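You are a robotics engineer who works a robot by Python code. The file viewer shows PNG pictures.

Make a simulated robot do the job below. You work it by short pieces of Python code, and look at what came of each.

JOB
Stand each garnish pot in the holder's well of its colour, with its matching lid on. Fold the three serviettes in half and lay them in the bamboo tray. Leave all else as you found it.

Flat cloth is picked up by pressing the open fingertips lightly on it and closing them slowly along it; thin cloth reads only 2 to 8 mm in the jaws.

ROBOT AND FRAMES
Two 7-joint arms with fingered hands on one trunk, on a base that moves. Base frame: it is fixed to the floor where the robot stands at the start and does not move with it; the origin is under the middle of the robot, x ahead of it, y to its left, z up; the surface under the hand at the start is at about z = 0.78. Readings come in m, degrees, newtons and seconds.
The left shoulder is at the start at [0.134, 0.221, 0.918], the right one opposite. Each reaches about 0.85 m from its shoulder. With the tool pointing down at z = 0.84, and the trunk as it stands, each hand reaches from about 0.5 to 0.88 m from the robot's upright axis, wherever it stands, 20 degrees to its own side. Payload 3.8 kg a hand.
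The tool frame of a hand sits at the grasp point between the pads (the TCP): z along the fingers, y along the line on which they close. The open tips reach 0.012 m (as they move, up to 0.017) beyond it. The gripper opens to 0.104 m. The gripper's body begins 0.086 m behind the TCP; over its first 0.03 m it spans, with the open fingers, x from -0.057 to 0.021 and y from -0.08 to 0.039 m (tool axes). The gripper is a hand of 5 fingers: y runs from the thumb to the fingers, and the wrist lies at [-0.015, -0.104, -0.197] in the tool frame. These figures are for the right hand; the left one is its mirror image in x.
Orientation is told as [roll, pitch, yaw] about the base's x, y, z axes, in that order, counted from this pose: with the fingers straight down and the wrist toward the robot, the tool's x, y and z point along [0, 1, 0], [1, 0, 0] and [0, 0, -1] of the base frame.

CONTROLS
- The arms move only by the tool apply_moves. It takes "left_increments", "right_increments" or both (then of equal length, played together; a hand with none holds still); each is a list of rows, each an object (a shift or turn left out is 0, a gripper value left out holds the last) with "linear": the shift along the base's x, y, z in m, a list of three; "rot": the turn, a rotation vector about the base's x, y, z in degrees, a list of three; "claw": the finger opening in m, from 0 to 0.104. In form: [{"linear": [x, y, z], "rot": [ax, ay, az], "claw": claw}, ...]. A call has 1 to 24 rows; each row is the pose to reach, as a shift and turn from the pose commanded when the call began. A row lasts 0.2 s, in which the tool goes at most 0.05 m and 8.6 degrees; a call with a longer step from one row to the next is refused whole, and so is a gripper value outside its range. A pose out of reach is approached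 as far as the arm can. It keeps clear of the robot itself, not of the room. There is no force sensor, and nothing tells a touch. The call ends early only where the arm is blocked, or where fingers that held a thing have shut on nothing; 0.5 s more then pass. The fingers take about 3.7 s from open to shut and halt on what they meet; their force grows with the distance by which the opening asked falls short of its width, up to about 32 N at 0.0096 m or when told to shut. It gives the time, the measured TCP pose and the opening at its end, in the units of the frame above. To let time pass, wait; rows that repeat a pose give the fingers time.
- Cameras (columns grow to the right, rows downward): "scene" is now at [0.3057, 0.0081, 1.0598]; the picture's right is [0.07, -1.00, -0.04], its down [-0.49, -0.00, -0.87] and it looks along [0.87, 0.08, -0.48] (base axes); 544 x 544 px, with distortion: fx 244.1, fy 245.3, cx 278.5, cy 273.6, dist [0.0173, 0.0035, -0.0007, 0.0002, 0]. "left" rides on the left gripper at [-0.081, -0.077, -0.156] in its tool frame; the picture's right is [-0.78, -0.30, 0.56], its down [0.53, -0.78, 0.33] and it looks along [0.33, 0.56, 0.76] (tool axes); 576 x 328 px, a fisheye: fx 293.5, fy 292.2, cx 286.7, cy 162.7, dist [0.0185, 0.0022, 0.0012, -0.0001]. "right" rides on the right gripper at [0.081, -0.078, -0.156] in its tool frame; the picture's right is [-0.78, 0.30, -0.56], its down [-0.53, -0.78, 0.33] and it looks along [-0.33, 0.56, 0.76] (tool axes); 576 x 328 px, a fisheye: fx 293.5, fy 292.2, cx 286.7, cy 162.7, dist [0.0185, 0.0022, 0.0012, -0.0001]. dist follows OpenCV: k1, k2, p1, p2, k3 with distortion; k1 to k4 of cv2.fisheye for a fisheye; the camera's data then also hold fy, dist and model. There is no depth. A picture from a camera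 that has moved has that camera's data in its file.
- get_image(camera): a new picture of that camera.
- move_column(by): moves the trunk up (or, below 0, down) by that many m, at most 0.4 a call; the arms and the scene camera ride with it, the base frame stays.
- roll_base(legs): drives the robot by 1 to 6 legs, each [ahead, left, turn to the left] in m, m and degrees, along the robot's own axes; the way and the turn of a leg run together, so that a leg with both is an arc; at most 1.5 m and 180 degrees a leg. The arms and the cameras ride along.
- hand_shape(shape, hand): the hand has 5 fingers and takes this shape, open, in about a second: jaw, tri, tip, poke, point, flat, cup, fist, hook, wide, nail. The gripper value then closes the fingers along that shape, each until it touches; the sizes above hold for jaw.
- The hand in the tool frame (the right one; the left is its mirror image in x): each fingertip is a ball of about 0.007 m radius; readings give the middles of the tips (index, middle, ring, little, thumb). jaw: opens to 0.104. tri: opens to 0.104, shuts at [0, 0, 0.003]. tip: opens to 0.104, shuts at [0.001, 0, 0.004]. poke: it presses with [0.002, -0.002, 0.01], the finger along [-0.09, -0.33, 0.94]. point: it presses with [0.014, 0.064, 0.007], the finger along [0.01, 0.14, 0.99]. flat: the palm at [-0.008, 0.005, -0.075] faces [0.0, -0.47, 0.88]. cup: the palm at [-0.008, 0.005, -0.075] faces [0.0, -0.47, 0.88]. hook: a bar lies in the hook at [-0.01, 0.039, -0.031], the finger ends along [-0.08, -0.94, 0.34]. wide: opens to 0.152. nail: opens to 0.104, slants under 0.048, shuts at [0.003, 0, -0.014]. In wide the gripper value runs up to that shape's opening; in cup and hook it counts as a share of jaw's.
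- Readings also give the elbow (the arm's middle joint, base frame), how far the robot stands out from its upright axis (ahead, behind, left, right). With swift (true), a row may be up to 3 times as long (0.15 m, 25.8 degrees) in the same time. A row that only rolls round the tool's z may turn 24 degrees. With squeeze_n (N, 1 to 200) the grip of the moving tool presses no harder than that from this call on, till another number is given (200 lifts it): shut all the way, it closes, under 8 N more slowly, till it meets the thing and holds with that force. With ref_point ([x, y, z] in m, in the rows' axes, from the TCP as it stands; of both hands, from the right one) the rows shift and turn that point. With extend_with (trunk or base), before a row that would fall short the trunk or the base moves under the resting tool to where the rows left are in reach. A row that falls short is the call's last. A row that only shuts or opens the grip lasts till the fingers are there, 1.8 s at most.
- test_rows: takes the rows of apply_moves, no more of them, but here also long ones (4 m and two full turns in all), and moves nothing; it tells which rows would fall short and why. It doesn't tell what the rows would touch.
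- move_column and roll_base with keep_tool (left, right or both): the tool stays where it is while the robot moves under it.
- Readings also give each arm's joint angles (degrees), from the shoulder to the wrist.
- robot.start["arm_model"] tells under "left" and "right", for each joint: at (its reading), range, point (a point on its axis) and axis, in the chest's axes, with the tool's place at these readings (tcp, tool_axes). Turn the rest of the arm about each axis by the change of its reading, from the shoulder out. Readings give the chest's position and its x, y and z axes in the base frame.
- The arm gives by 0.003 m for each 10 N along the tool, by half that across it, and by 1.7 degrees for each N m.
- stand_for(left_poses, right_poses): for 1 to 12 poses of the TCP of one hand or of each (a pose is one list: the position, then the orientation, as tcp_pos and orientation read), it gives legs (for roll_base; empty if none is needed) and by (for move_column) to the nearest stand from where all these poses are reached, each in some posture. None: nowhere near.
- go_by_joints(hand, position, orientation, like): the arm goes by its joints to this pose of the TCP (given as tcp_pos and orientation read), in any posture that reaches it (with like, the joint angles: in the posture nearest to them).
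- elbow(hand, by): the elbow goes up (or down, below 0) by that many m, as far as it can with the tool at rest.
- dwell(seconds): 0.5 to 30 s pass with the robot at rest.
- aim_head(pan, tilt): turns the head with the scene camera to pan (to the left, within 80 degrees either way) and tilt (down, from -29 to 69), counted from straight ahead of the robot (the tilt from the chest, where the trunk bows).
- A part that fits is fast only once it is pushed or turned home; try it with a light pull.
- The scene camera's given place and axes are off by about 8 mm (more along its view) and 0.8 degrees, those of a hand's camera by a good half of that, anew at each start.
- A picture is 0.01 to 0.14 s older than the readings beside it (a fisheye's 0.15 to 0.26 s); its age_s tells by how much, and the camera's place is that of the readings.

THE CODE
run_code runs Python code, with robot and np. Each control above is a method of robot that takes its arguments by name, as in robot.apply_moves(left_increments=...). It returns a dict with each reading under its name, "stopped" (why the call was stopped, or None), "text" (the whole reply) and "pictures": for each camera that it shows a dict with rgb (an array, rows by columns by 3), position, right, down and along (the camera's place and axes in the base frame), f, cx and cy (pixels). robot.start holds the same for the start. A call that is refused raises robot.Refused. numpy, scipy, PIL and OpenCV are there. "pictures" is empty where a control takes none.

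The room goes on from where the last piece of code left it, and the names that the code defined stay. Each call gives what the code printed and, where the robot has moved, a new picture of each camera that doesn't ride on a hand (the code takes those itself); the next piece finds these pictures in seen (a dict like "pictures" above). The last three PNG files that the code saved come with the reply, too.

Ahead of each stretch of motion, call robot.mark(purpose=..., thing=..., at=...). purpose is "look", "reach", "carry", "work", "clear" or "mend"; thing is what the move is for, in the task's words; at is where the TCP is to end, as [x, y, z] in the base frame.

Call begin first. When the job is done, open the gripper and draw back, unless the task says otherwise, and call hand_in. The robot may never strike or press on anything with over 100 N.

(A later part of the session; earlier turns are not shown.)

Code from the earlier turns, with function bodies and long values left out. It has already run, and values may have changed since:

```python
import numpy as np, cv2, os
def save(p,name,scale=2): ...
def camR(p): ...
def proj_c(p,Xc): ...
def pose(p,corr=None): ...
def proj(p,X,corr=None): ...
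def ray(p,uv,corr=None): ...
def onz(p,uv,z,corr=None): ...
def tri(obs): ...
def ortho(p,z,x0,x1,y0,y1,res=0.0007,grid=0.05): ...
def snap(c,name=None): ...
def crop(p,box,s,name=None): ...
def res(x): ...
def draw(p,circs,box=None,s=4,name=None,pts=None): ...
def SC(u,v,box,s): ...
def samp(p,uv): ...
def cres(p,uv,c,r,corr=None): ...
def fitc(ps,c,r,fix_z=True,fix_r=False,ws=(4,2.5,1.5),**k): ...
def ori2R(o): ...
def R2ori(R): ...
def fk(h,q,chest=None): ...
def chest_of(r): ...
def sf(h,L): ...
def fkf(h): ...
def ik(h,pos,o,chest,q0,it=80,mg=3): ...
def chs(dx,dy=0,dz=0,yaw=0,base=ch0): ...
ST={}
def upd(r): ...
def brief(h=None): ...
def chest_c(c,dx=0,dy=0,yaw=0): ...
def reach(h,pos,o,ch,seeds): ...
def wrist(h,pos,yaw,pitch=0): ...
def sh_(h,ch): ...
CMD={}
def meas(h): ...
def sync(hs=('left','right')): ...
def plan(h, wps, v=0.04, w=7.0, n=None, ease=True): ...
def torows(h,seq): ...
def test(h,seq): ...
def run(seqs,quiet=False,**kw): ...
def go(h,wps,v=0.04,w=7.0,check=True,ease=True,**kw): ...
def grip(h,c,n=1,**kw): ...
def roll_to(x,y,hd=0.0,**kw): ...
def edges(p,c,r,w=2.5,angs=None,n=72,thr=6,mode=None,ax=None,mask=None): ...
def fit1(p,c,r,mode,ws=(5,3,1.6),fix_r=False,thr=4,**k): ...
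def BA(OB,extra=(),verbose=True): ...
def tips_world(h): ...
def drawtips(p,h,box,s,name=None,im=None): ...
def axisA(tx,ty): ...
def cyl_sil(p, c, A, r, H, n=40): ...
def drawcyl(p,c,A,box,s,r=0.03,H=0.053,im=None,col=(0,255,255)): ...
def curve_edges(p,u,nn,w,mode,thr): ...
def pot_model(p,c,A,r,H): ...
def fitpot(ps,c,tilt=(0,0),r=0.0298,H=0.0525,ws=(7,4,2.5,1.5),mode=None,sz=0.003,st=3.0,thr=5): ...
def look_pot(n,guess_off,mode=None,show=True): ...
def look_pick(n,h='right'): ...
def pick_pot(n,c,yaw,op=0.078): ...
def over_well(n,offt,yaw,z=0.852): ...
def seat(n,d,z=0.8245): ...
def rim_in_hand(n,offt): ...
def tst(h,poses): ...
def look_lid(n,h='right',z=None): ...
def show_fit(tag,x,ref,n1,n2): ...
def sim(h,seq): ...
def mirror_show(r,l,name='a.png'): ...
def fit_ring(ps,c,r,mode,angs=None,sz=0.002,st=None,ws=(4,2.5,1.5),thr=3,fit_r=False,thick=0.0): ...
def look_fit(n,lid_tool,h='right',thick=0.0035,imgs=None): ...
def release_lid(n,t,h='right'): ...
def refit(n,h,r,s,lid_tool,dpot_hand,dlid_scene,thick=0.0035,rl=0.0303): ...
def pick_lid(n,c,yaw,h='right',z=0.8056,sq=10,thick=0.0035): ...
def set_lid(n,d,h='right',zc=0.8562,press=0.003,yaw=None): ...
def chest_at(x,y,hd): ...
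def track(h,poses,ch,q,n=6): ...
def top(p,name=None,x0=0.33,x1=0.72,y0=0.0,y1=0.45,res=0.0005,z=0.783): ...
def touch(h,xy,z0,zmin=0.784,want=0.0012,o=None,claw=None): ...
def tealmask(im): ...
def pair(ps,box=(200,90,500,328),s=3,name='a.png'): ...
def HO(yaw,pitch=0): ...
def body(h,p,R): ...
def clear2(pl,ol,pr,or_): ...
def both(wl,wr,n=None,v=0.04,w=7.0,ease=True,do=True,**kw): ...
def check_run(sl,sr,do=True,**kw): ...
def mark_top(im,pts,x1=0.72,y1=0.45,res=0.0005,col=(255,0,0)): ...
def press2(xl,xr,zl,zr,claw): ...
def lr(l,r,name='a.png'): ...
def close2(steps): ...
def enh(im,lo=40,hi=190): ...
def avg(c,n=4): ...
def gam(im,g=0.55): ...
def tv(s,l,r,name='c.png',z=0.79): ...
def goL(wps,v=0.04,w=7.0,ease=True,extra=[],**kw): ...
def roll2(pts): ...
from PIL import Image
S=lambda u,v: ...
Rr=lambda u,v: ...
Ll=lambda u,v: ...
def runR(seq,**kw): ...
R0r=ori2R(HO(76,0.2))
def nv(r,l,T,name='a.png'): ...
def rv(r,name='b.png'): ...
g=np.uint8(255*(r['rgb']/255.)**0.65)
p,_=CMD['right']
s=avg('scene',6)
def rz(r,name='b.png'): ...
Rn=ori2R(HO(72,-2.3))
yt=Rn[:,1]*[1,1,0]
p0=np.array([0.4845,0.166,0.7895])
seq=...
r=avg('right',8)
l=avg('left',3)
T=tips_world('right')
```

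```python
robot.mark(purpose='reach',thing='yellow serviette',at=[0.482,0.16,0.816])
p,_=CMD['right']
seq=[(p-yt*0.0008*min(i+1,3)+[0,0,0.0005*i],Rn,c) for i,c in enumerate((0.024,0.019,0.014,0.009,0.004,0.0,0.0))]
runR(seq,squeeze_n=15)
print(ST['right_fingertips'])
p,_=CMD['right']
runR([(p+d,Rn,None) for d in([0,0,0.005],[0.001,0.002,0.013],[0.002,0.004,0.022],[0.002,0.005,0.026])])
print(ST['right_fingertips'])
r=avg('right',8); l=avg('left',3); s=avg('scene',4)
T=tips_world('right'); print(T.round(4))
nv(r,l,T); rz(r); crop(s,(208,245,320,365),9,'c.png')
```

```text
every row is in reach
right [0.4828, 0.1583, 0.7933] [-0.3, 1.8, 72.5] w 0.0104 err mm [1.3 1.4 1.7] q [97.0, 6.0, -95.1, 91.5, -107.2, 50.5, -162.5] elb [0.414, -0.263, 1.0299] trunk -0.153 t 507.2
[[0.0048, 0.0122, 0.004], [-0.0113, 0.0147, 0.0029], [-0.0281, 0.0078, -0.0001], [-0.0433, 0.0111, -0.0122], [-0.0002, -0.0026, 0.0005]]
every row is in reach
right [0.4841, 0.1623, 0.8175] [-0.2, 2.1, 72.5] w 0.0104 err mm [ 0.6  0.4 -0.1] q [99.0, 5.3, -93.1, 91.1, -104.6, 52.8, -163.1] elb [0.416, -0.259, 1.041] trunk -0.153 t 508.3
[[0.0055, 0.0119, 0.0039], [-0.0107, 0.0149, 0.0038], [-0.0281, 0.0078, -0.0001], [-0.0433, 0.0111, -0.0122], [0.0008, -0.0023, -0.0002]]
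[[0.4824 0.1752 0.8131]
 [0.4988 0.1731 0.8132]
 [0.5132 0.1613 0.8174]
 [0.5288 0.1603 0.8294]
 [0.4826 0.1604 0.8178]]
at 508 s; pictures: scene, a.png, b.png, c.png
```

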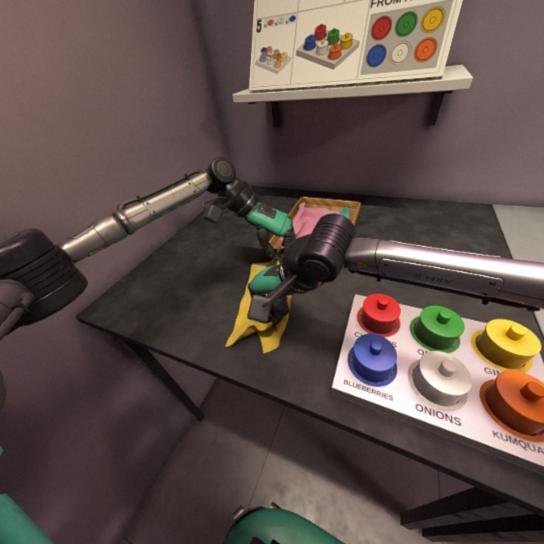

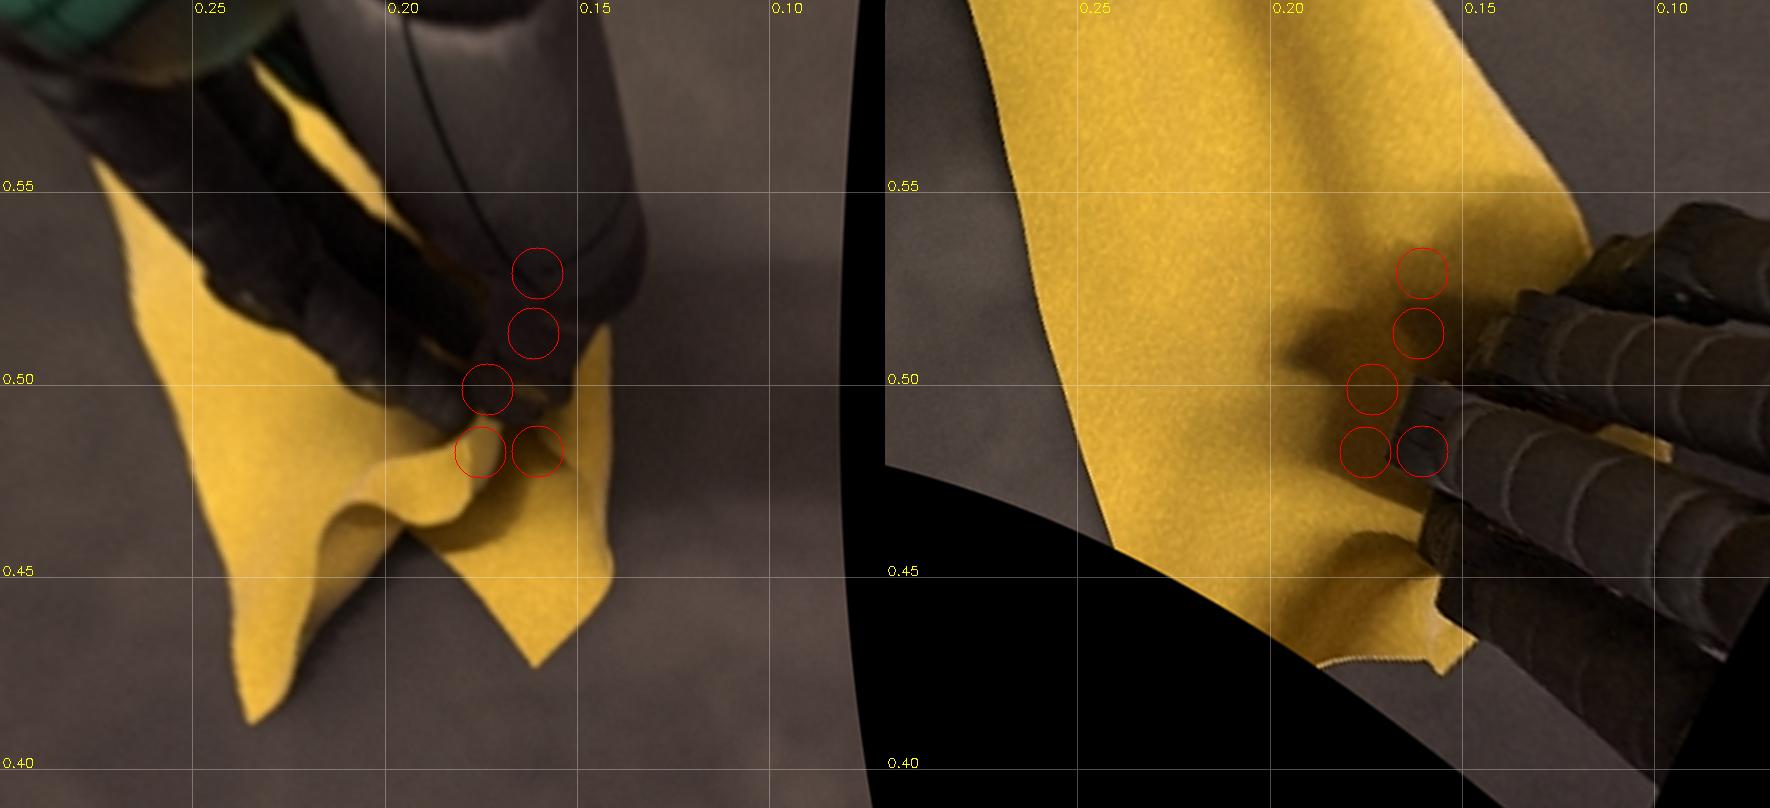

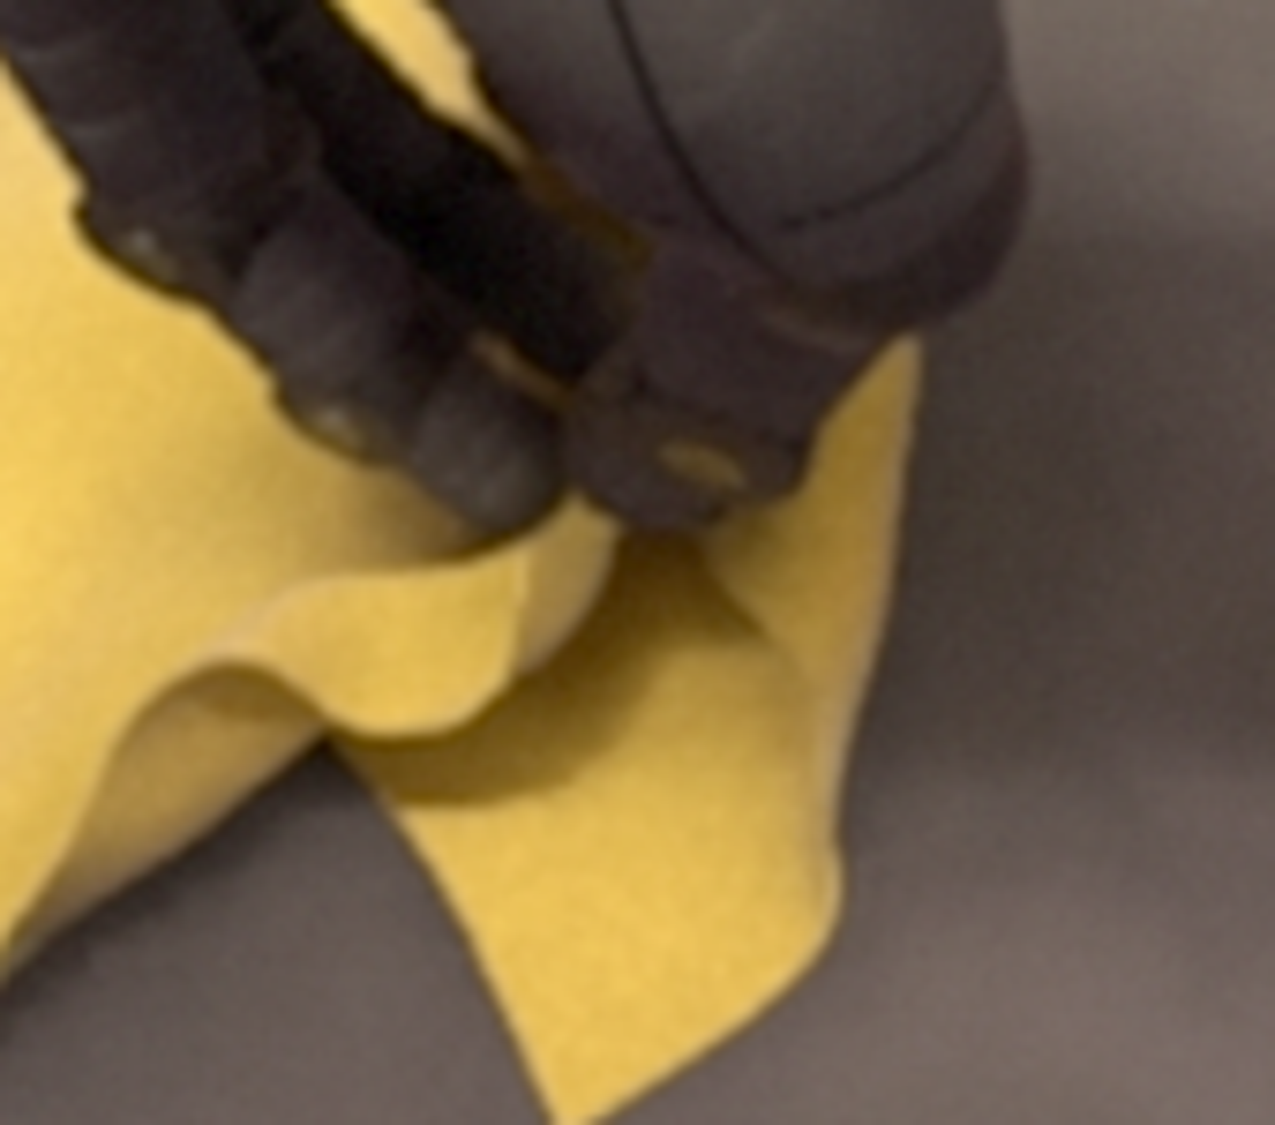

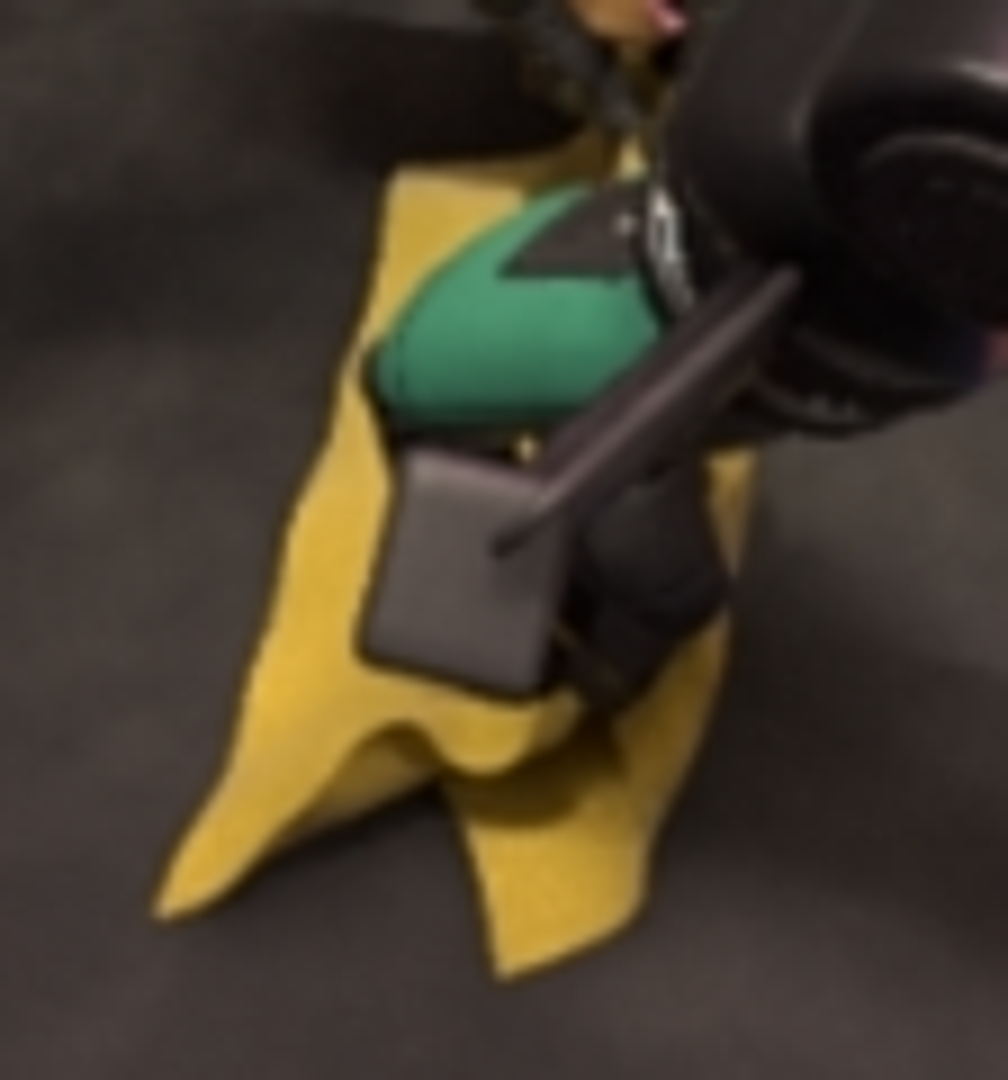

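```python
robot.mark(purpose='carry',thing='yellow serviette',at=[0.665,0.205,0.945])
wl=[((0.647,0.218,0.87),HO(-74,2),None),((0.665,0.205,0.945),HO(-66,5),None)]
wr=[((0.478,0.172,0.87),HO(70,0),None),((0.486,0.19,0.945),HO(63,2),None)]
both(wl,wr,v=0.02)
print(ST['left_fingertips'],ST['right_fingertips'])
s=avg('scene',5); l=avg('left',4); r=avg('right',5)
crop(s,(190,180,340,330),8,'a.png')
crop(l,(220,120,576,328),4.5,'b.png'); crop(r,(170,140,430,328),5,'c.png')
```

```text
rows 8 hand gap, shelf gap [0.046 0.184] elbow y 0.408 ['every row is in reach']
left [0.6638, 0.2062, 0.945] [-0.2, -4.8, -66.0] w 0.0039 err mm [-1.2  1.2  0. ] q [95.0, 53.4, -64.9, 75.0, 110.1, -76.5, -46.1] elb [0.32, 0.399, 1.049] trunk -0.153 t 510.5
right [0.4875, 0.1899, 0.9454] [0.0, -2.0, 63.1] w 0.0102 err mm [ 1.5 -0.1  0.4] q [110.0, 1.7, -83.9, 90.1, -102.0, 61.4, -150.4] elb [0.4141, -0.2409, 1.101] trunk -0.153 t 510.5
[[-0.0063, 0.0095, 0.0036], [0.0112, 0.0095, 0.0033], [0.0272, 0.004, -0.0001], [0.0415, 0.0058, -0.0122], [0.0006, -0.0018, 0.0002]] [[0.0054, 0.0114, 0.0034], [-0.0116, 0.015, 0.0032], [-0.0281, 0.0078, -0.0001], [-0.0433, 0.0111, -0.0122], [-0.0005, -0.0023, -0.0003]]
at 512 s; pictures: scene, a.png, b.png, c.png
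```

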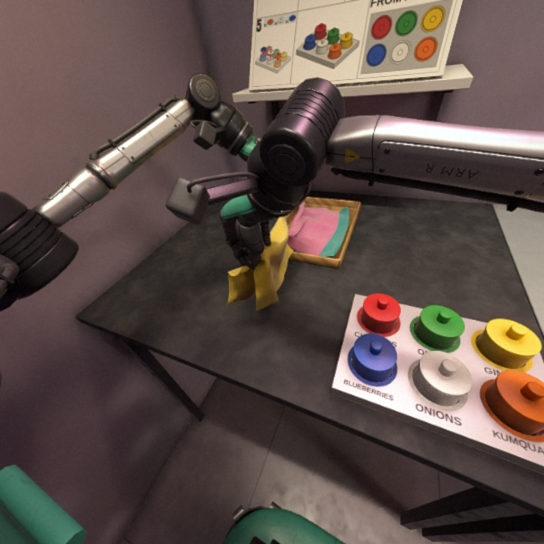

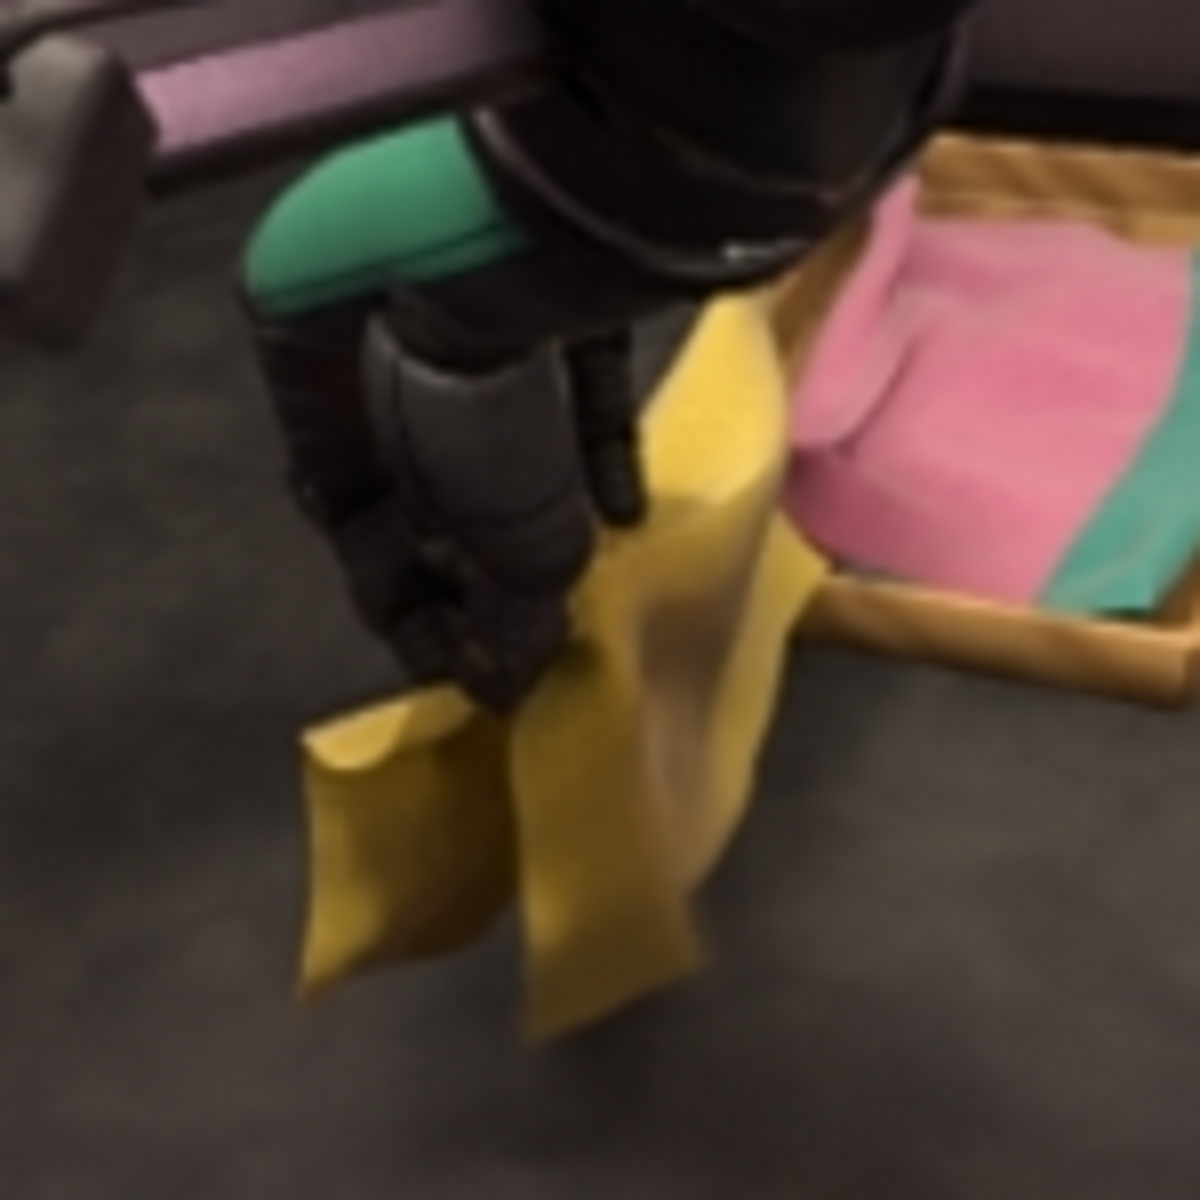

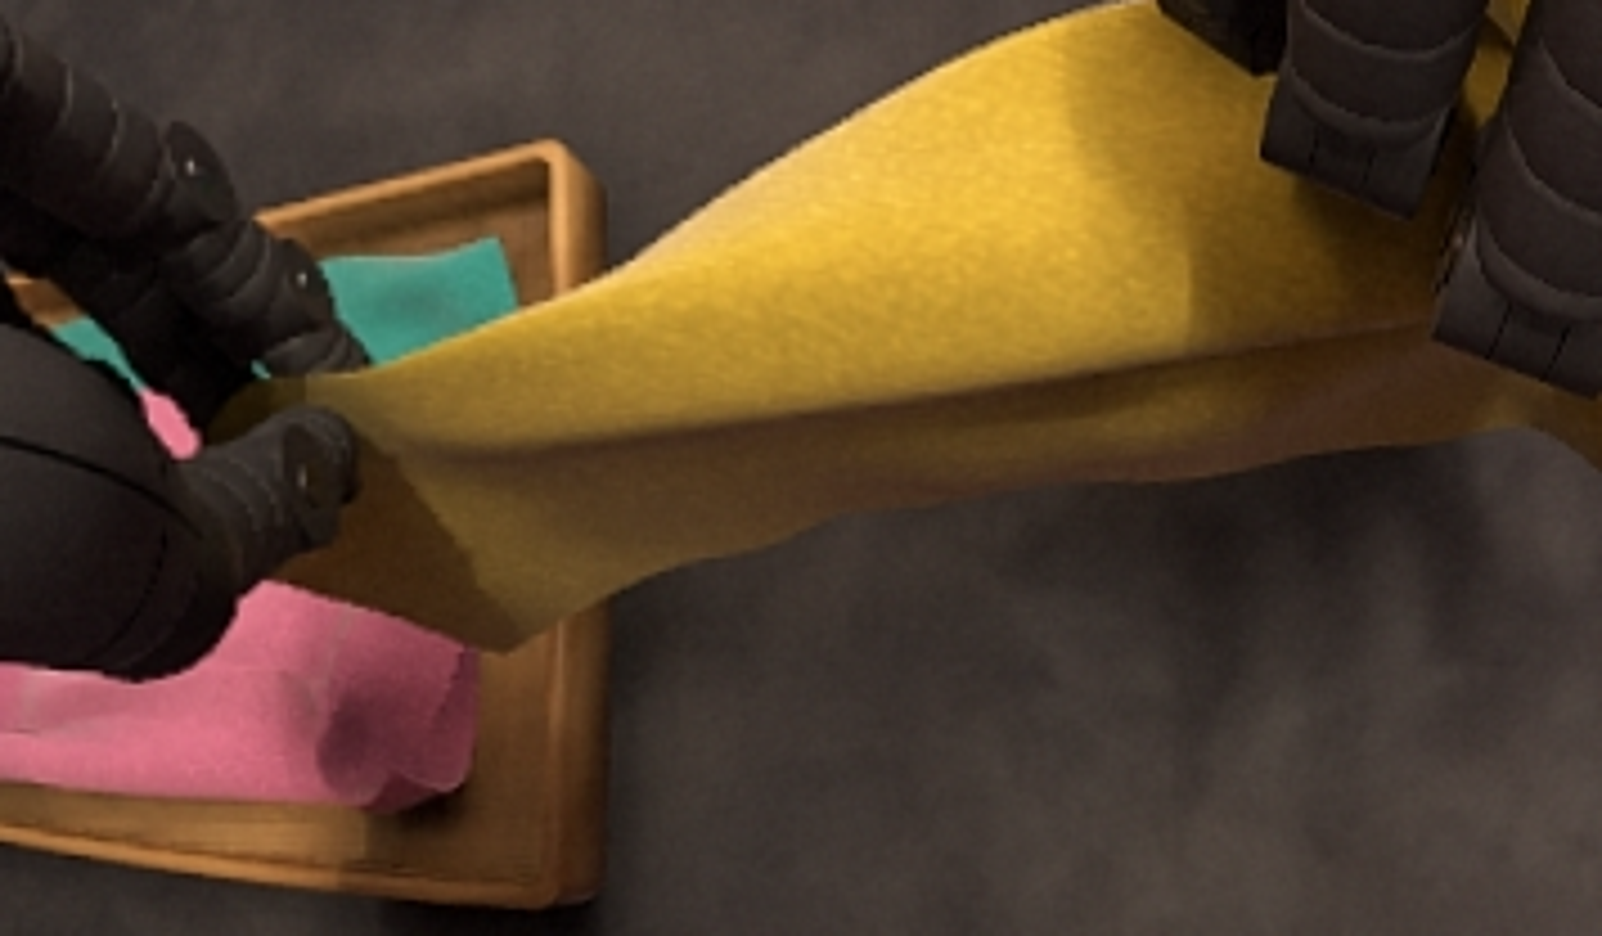

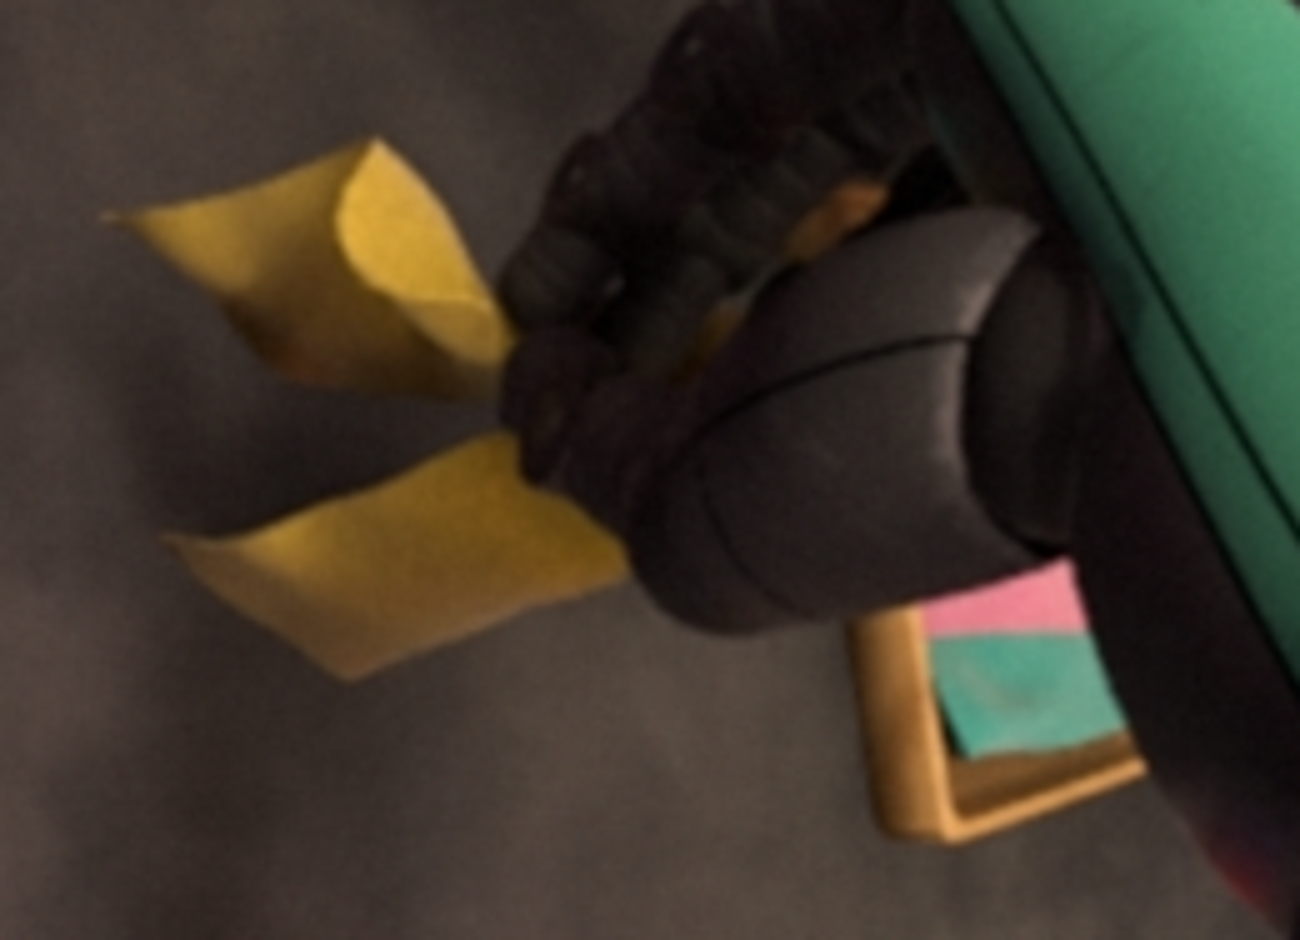

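```python
A=np.array
NL=tri([(s,A([227.9,305.6])),(r,A([190.6,183.4]))]); NR=tri([(s,A([256.5,310.6])),(r,A([203,247.6]))])
K=tri([(s,A([190+303/8,180+738/8])),(r,A([170+378/5,140+140/5]))]); M=tri([(s,A([190+703/8,180+965/8])),(r,A([170+347/5,140+682/5]))])
pr=meas('right')[0]; pl=meas('left')[0]
for n,X in(('NL',NL),('NR',NR),('kink',K),('M',M)): print(n,X,np.round(X[0]-pr,3),round(np.linalg.norm(X[0]-pr),3))
for z in(0.80,0.81,0.82,0.83,0.84,0.85,0.86,0.87,0.88):
    print(z,'FR',onz(s,A([293.8,251.3]),z).round(3),'FL',onz(l,A([332.9,264.9]),z).round(3))
```

```text
NL (array([0.4477, 0.2324, 0.8637]), [[-0.4, 0.1], [0.5, 0.6]]) [-0.04   0.043 -0.082] 0.1
NR (array([0.4568, 0.1779, 0.8631]), [[0.4, -0.2], [-0.8, -0.5]]) [-0.031 -0.012 -0.082] 0.089
kink (array([0.4674, 0.2259, 0.9288]), [[0.0, -0.0], [-0.1, -0.0]]) [-0.02   0.036 -0.017] 0.044
M (array([0.4886, 0.1521, 0.8639]), [[0.1, -0.1], [-0.3, -0.1]]) [ 0.001 -0.038 -0.082] 0.09
0.8 FR [0.703 0.211 0.8  ] FL [0.706 0.219 0.8  ]
0.81 FR [0.691 0.205 0.81 ] FL [0.701 0.22  0.81 ]
0.82 FR [0.679 0.2   0.82 ] FL [0.696 0.221 0.82 ]
0.83 FR [0.667 0.195 0.83 ] FL [0.69  0.222 0.83 ]
0.84 FR [0.656 0.19  0.84 ] FL [0.685 0.224 0.84 ]
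0.85 FR [0.644 0.184 0.85 ] FL [0.68  0.225 0.85 ]
0.86 FR [0.632 0.179 0.86 ] FL [0.675 0.226 0.86 ]
0.87 FR [0.62  0.174 0.87 ] FL [0.67  0.227 0.87 ]
0.88 FR [0.608 0.169 0.88 ] FL [0.665 0.229 0.88 ]
at 512 s; pictures: none, as the robot has not moved
```

```python
off=np.array([0.204-0.0455,0.042+0.038,0])
for z,pit in((0.95,8),(0.955,12),(0.96,14)):
    print(z,pit,clear2(np.array([0.70,0.19,z])+off,HO(-58,pit),np.array([0.524,0.19,z])+off,HO(55,4)))
ch=chest_of(ST); q=np.array(ST['left_joint angles'])
for x in(0.925,0.935):
 for z in(0.925,0.935,0.945):
  for yaw,pit in((-55,34),(-55,40),(-45,36),(-45,42),(-40,40)):
    P=np.array([x,0.235,z]); qq,e,pts=ik('left',P-off,HO(yaw,pit),ch,q,mg=0)
    print(x,z,yaw,pit,clear2(P,HO(yaw,pit),P-[0.176,0,0],HO(55,20)),round(e,4),round(pts[3][1]+off[1],3),np.round(qq))
```

```text
0.95 8 (np.float64(0.026), np.float64(0.017))
0.955 12 (np.float64(0.021), np.float64(0.018))
0.96 14 (np.float64(0.018), np.float64(0.018))
0.925 0.925 -55 34 (np.float64(0.032), np.float64(0.037)) 0.0001 0.446 [ 81.  44. -55.  62. 123. -51. -61.]
0.925 0.925 -55 40 (np.float64(0.031), np.float64(0.055)) 0.0 0.448 [ 77.  44. -51.  63. 129. -48. -68.]
0.925 0.925 -45 36 (np.float64(0.005), np.float64(0.055)) 0.0001 0.469 [ 78.  50. -57.  75. 117. -35. -48.]
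0.925 0.925 -45 42 (np.float64(0.002), np.float64(0.064)) 0.0 0.47 [ 72.  50. -52.  76. 124. -32. -57.]
0.925 0.925 -40 40 (np.float64(-0.01), np.float64(0.062)) 0.0 0.479 [ 75.  53. -58.  81. 115. -26. -44.]
0.925 0.935 -55 34 (np.float64(0.032), np.float64(0.032)) 0.0001 0.446 [ 82.  44. -55.  63. 123. -51. -60.]
0.925 0.935 -55 40 (np.float64(0.031), np.float64(0.048)) 0.0 0.449 [ 78.  44. -51.  63. 129. -49. -66.]
0.925 0.935 -45 36 (np.float64(0.005), np.float64(0.045)) 0.0001 0.469 [ 79.  50. -57.  75. 116. -36. -47.]
0.925 0.935 -45 42 (np.float64(0.002), np.float64(0.054)) 0.0 0.471 [ 73.  50. -53.  76. 123. -32. -56.]
0.925 0.935 -40 40 (np.float64(-0.01), np.float64(0.052)) 0.0 0.48 [ 76.  53. -58.  81. 114. -26. -42.]
0.925 0.945 -55 34 (np.float64(0.032), np.float64(0.027)) 0.0001 0.447 [ 83.  44. -55.  63. 122. -51. -59.]
0.925 0.945 -55 40 (np.float64(0.031), np.float64(0.041)) 0.0 0.45 [ 79.  45. -51.  64. 128. -49. -65.]
0.925 0.945 -45 36 (np.float64(0.005), np.float64(0.036)) 0.0 0.47 [ 80.  50. -57.  76. 116. -36. -45.]
0.925 0.945 -45 42 (np.float64(0.002), np.float64(0.044)) 0.0 0.472 [ 75.  51. -53.  77. 123. -33. -54.]
0.925 0.945 -40 40 (np.float64(-0.01), np.float64(0.043)) 0.0001 0.48 [ 78.  53. -58.  82. 113. -27. -40.]
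0.935 0.925 -55 34 (np.float64(0.032), np.float64(0.029)) 0.0001 0.436 [ 82.  41. -55.  58. 123. -52. -62.]
0.935 0.925 -55 40 (np.float64(0.031), np.float64(0.048)) 0.0 0.438 [ 78.  42. -51.  59. 129. -50. -69.]
0.935 0.925 -45 36 (np.float64(0.005), np.float64(0.055)) 0.0001 0.461 [ 79.  48. -57.  72. 117. -36. -50.]
0.935 0.925 -45 42 (np.float64(0.002), np.float64(0.062)) 0.0 0.462 [ 73.  48. -52.  73. 124. -33. -59.]
0.935 0.925 -40 40 (np.float64(-0.01), np.float64(0.061)) 0.0 0.471 [ 76.  51. -57.  78. 115. -27. -46.]
0.935 0.935 -55 34 (np.float64(0.032), np.float64(0.023)) 0.0001 0.436 [ 83.  42. -55.  58. 123. -52. -61.]
0.935 0.935 -55 40 (np.float64(0.031), np.float64(0.041)) 0.0 0.439 [ 79.  42. -51.  59. 128. -50. -67.]
0.935 0.935 -45 36 (np.float64(0.005), np.float64(0.045)) 0.0001 0.461 [ 80.  48. -57.  72. 116. -37. -48.]
0.935 0.935 -45 42 (np.float64(0.002), np.float64(0.052)) 0.0 0.463 [ 74.  48. -52.  73. 123. -34. -57.]
0.935 0.935 -40 40 (np.float64(-0.01), np.float64(0.051)) 0.0 0.472 [ 77.  51. -57.  78. 114. -27. -44.]
0.935 0.945 -55 34 (np.float64(0.032), np.float64(0.018)) 0.0001 0.437 [ 84.  42. -55.  59. 122. -53. -60.]
0.935 0.945 -55 40 (np.float64(0.031), np.float64(0.034)) 0.0 0.44 [ 80.  42. -51.  60. 128. -50. -66.]
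0.935 0.945 -45 36 (np.float64(0.005), np.float64(0.035)) 0.0 0.462 [ 81.  48. -57.  72. 116. -38. -47.]
0.935 0.945 -45 42 (np.float64(0.002), np.float64(0.042)) 0.0 0.464 [ 76.  48. -53.  73. 123. -34. -55.]
0.935 0.945 -40 40 (np.float64(-0.01), np.float64(0.041)) 0.0001 0.473 [ 78.  51. -58.  78. 113. -28. -42.]
at 512 s; pictures: none, as the robot has not moved
```

```python
robot.mark(purpose='carry',thing='yellow serviette',at=[0.858,0.27,0.95])
both([((0.70,0.19,0.95),HO(-58,14),None)],[((0.524,0.19,0.95),HO(55,6),None)],v=0.02,w=4)
roll2([(0.12,0.042),(0.204,0.042)])
s=avg('scene',5); l=avg('left',4); r=avg('right',5)
Image.fromarray(s['rgb']).resize((1088,1088),Image.LANCZOS).save('a.png')
Image.fromarray(np.hstack([l['rgb'],r['rgb']])).resize((1728,492),Image.LANCZOS).save('b.png')
tv(s,l,r,z=0.795)
```

```text
rows 5 hand gap, shelf gap [0.02  0.156] elbow y 0.404 ['every row is in reach']
left [0.6997, 0.1907, 0.9495] [-0.3, -13.9, -57.9] w 0.0039 err mm [-0.3  0.7 -0.5] q [92.9, 52.9, -64.4, 73.8, 112.1, -65.0, -43.0] elb [0.3209, 0.3969, 1.041] trunk -0.153 t 513.7
right [0.5243, 0.1903, 0.9496] [0.0, -6.0, 55.3] w 0.0102 err mm [ 0.3  0.3 -0.4] q [110.2, 2.4, -85.0, 88.1, -107.8, 59.1, -143.4] elb [0.4141, -0.244, 1.101] trunk -0.153 t 513.7
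left [0.8603, 0.2654, 0.9491] [-0.3, -13.9, -58.2] w 0.0039 jaw q [92.9, 52.8, -64.4, 73.8, 112.1, -65.1, -43.0] elb [0.482, 0.4739, 1.0411]
right [0.6848, 0.2653, 0.9488] [0.1, -5.9, 55.0] w 0.0102 jaw q [110.2, 2.5, -85.0, 88.3, -107.8, 59.1, -143.3] elb [0.5719, -0.169, 1.101]
base [0.2052, 0.0422, -0.5] chest [0.2453, 0.0379, 1.0749] pitch 13.9 trunk [-0.153, 0.303] out [0.71, 0.36, 0.51, 0.33] t 516.6 stopped None
at 517 s; pictures: scene, a.png, b.png, c.png
```

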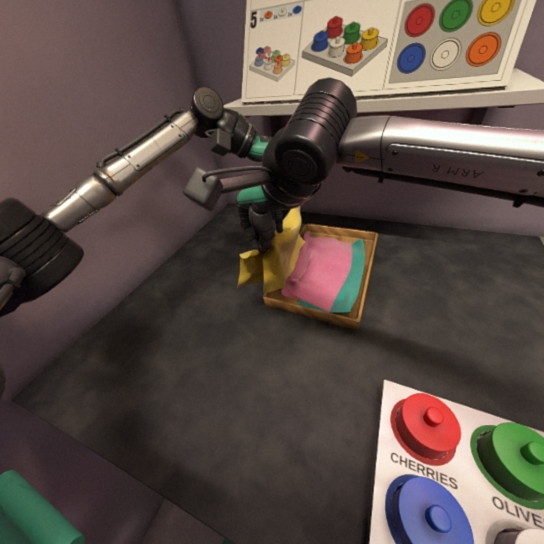

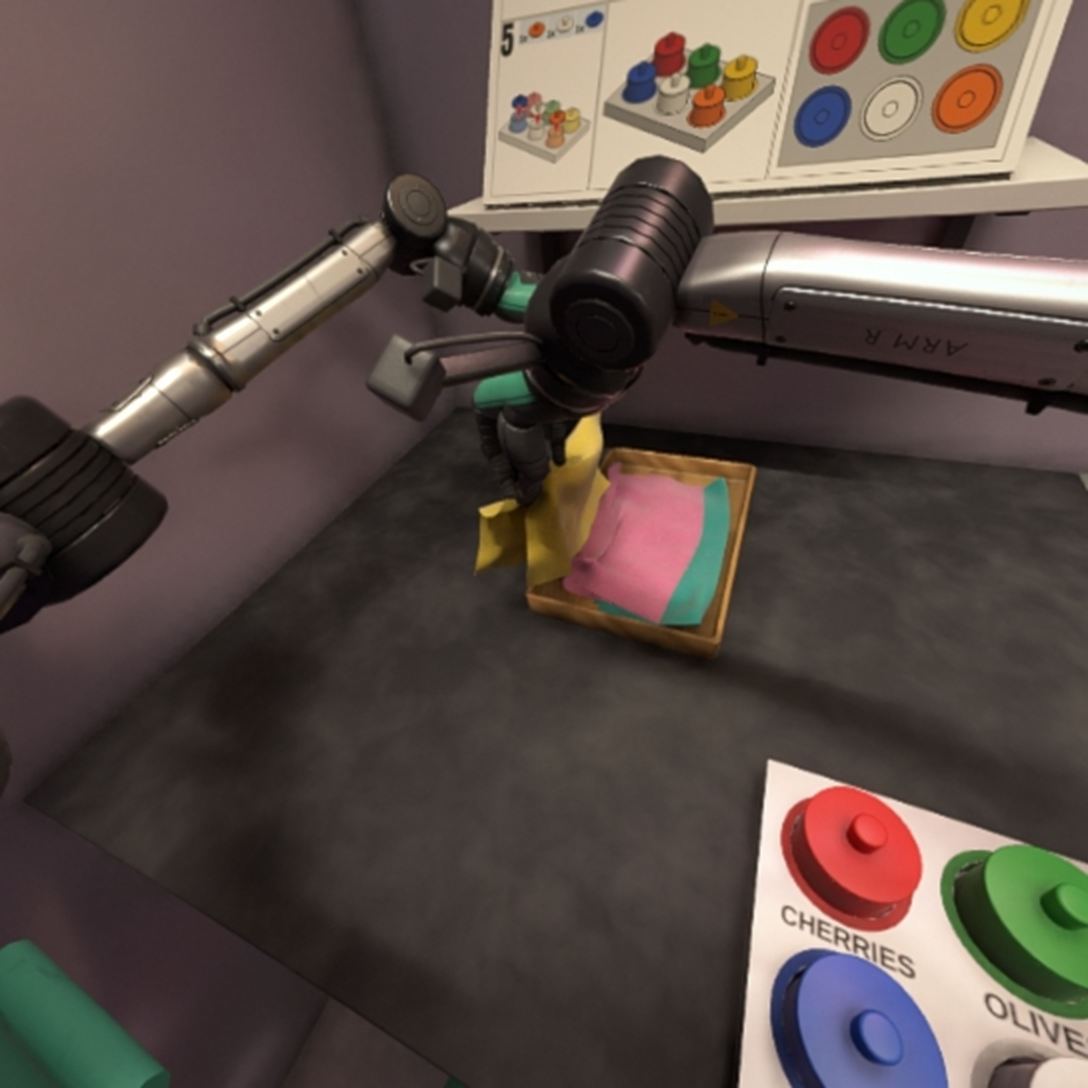

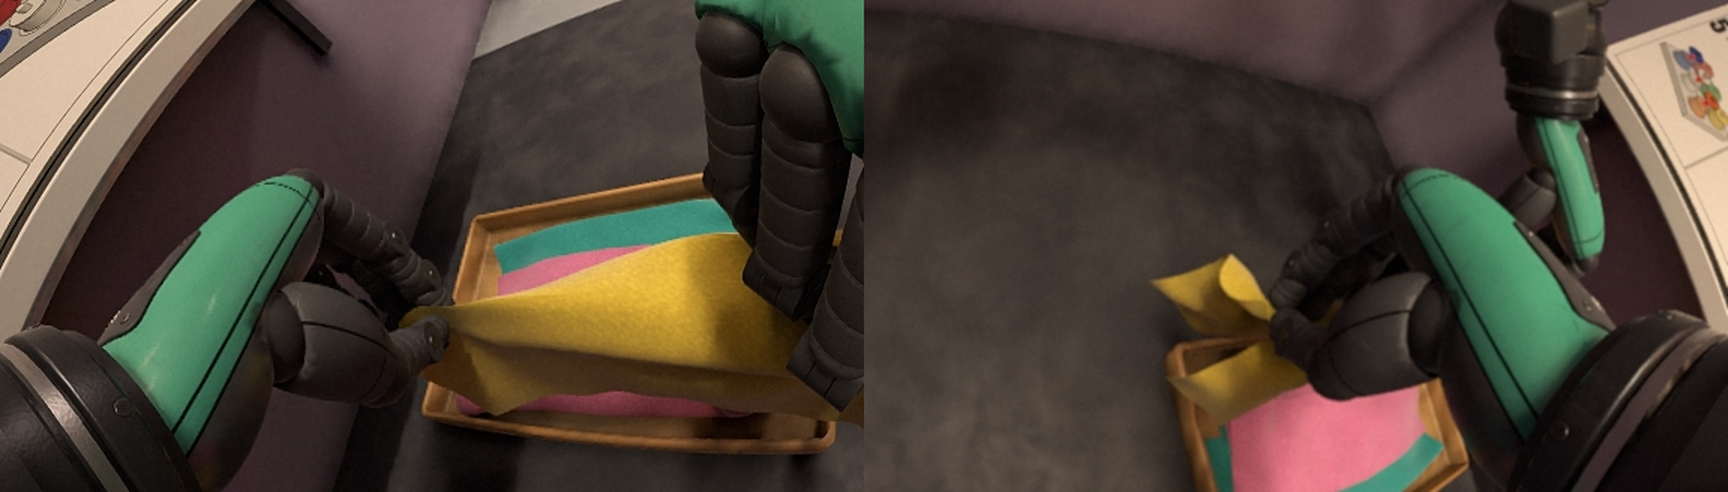

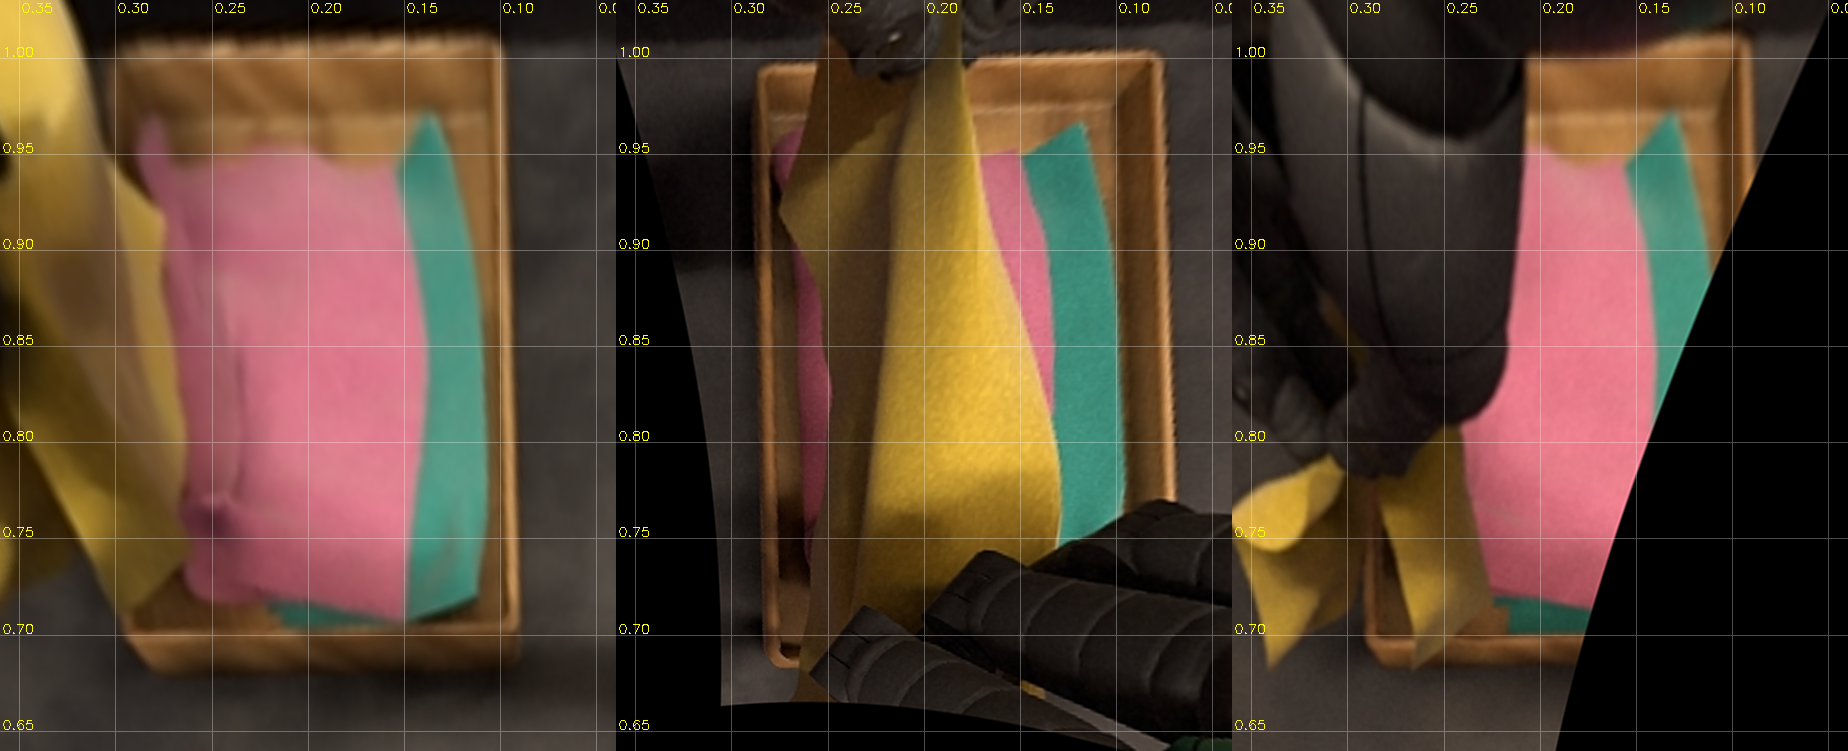

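```python
robot.mark(purpose='carry',thing='yellow serviette',at=[0.933,0.212,0.912])
wl=[((0.895,0.258,0.947),HO(-56,29),None),((0.932,0.243,0.938),HO(-55,37),None),((0.933,0.212,0.912),HO(-55,31),None)]
wr=[((0.719,0.258,0.947),HO(55,12),None),((0.756,0.245,0.938),HO(55,17),None),((0.758,0.23,0.912),HO(55,15),None)]
both(wl,wr,v=0.02,w=5)
s=avg('scene',5); l=avg('left',4); r=avg('right',5)
crop(s,(240,190,400,340),8,'a.png')
crop(l,(220,120,576,328),4.5,'b.png'); crop(r,(170,140,430,328),5,'c.png')
```

```text
rows 9 hand gap, shelf gap [0.008 0.023] elbow y 0.484 ['every row is in reach']
left [0.9319, 0.2123, 0.9122] [0.2, -31.0, -55.2] w 0.0039 err mm [-1.1  0.3  0.2] q [83.5, 41.6, -59.1, 61.1, 121.2, -49.3, -58.6] elb [0.511, 0.4321, 0.9981] trunk -0.153 t 519.4
right [0.7569, 0.2295, 0.9128] [-0.3, -15.1, 54.9] w 0.01 err mm [-1.1 -0.5  0.8] q [103.2, 11.4, -87.6, 87.8, -114.9, 44.8, -149.0] elb [0.5731, -0.2141, 1.0642] trunk -0.153 t 519.4
at 520 s; pictures: scene, a.png, b.png, c.png
```

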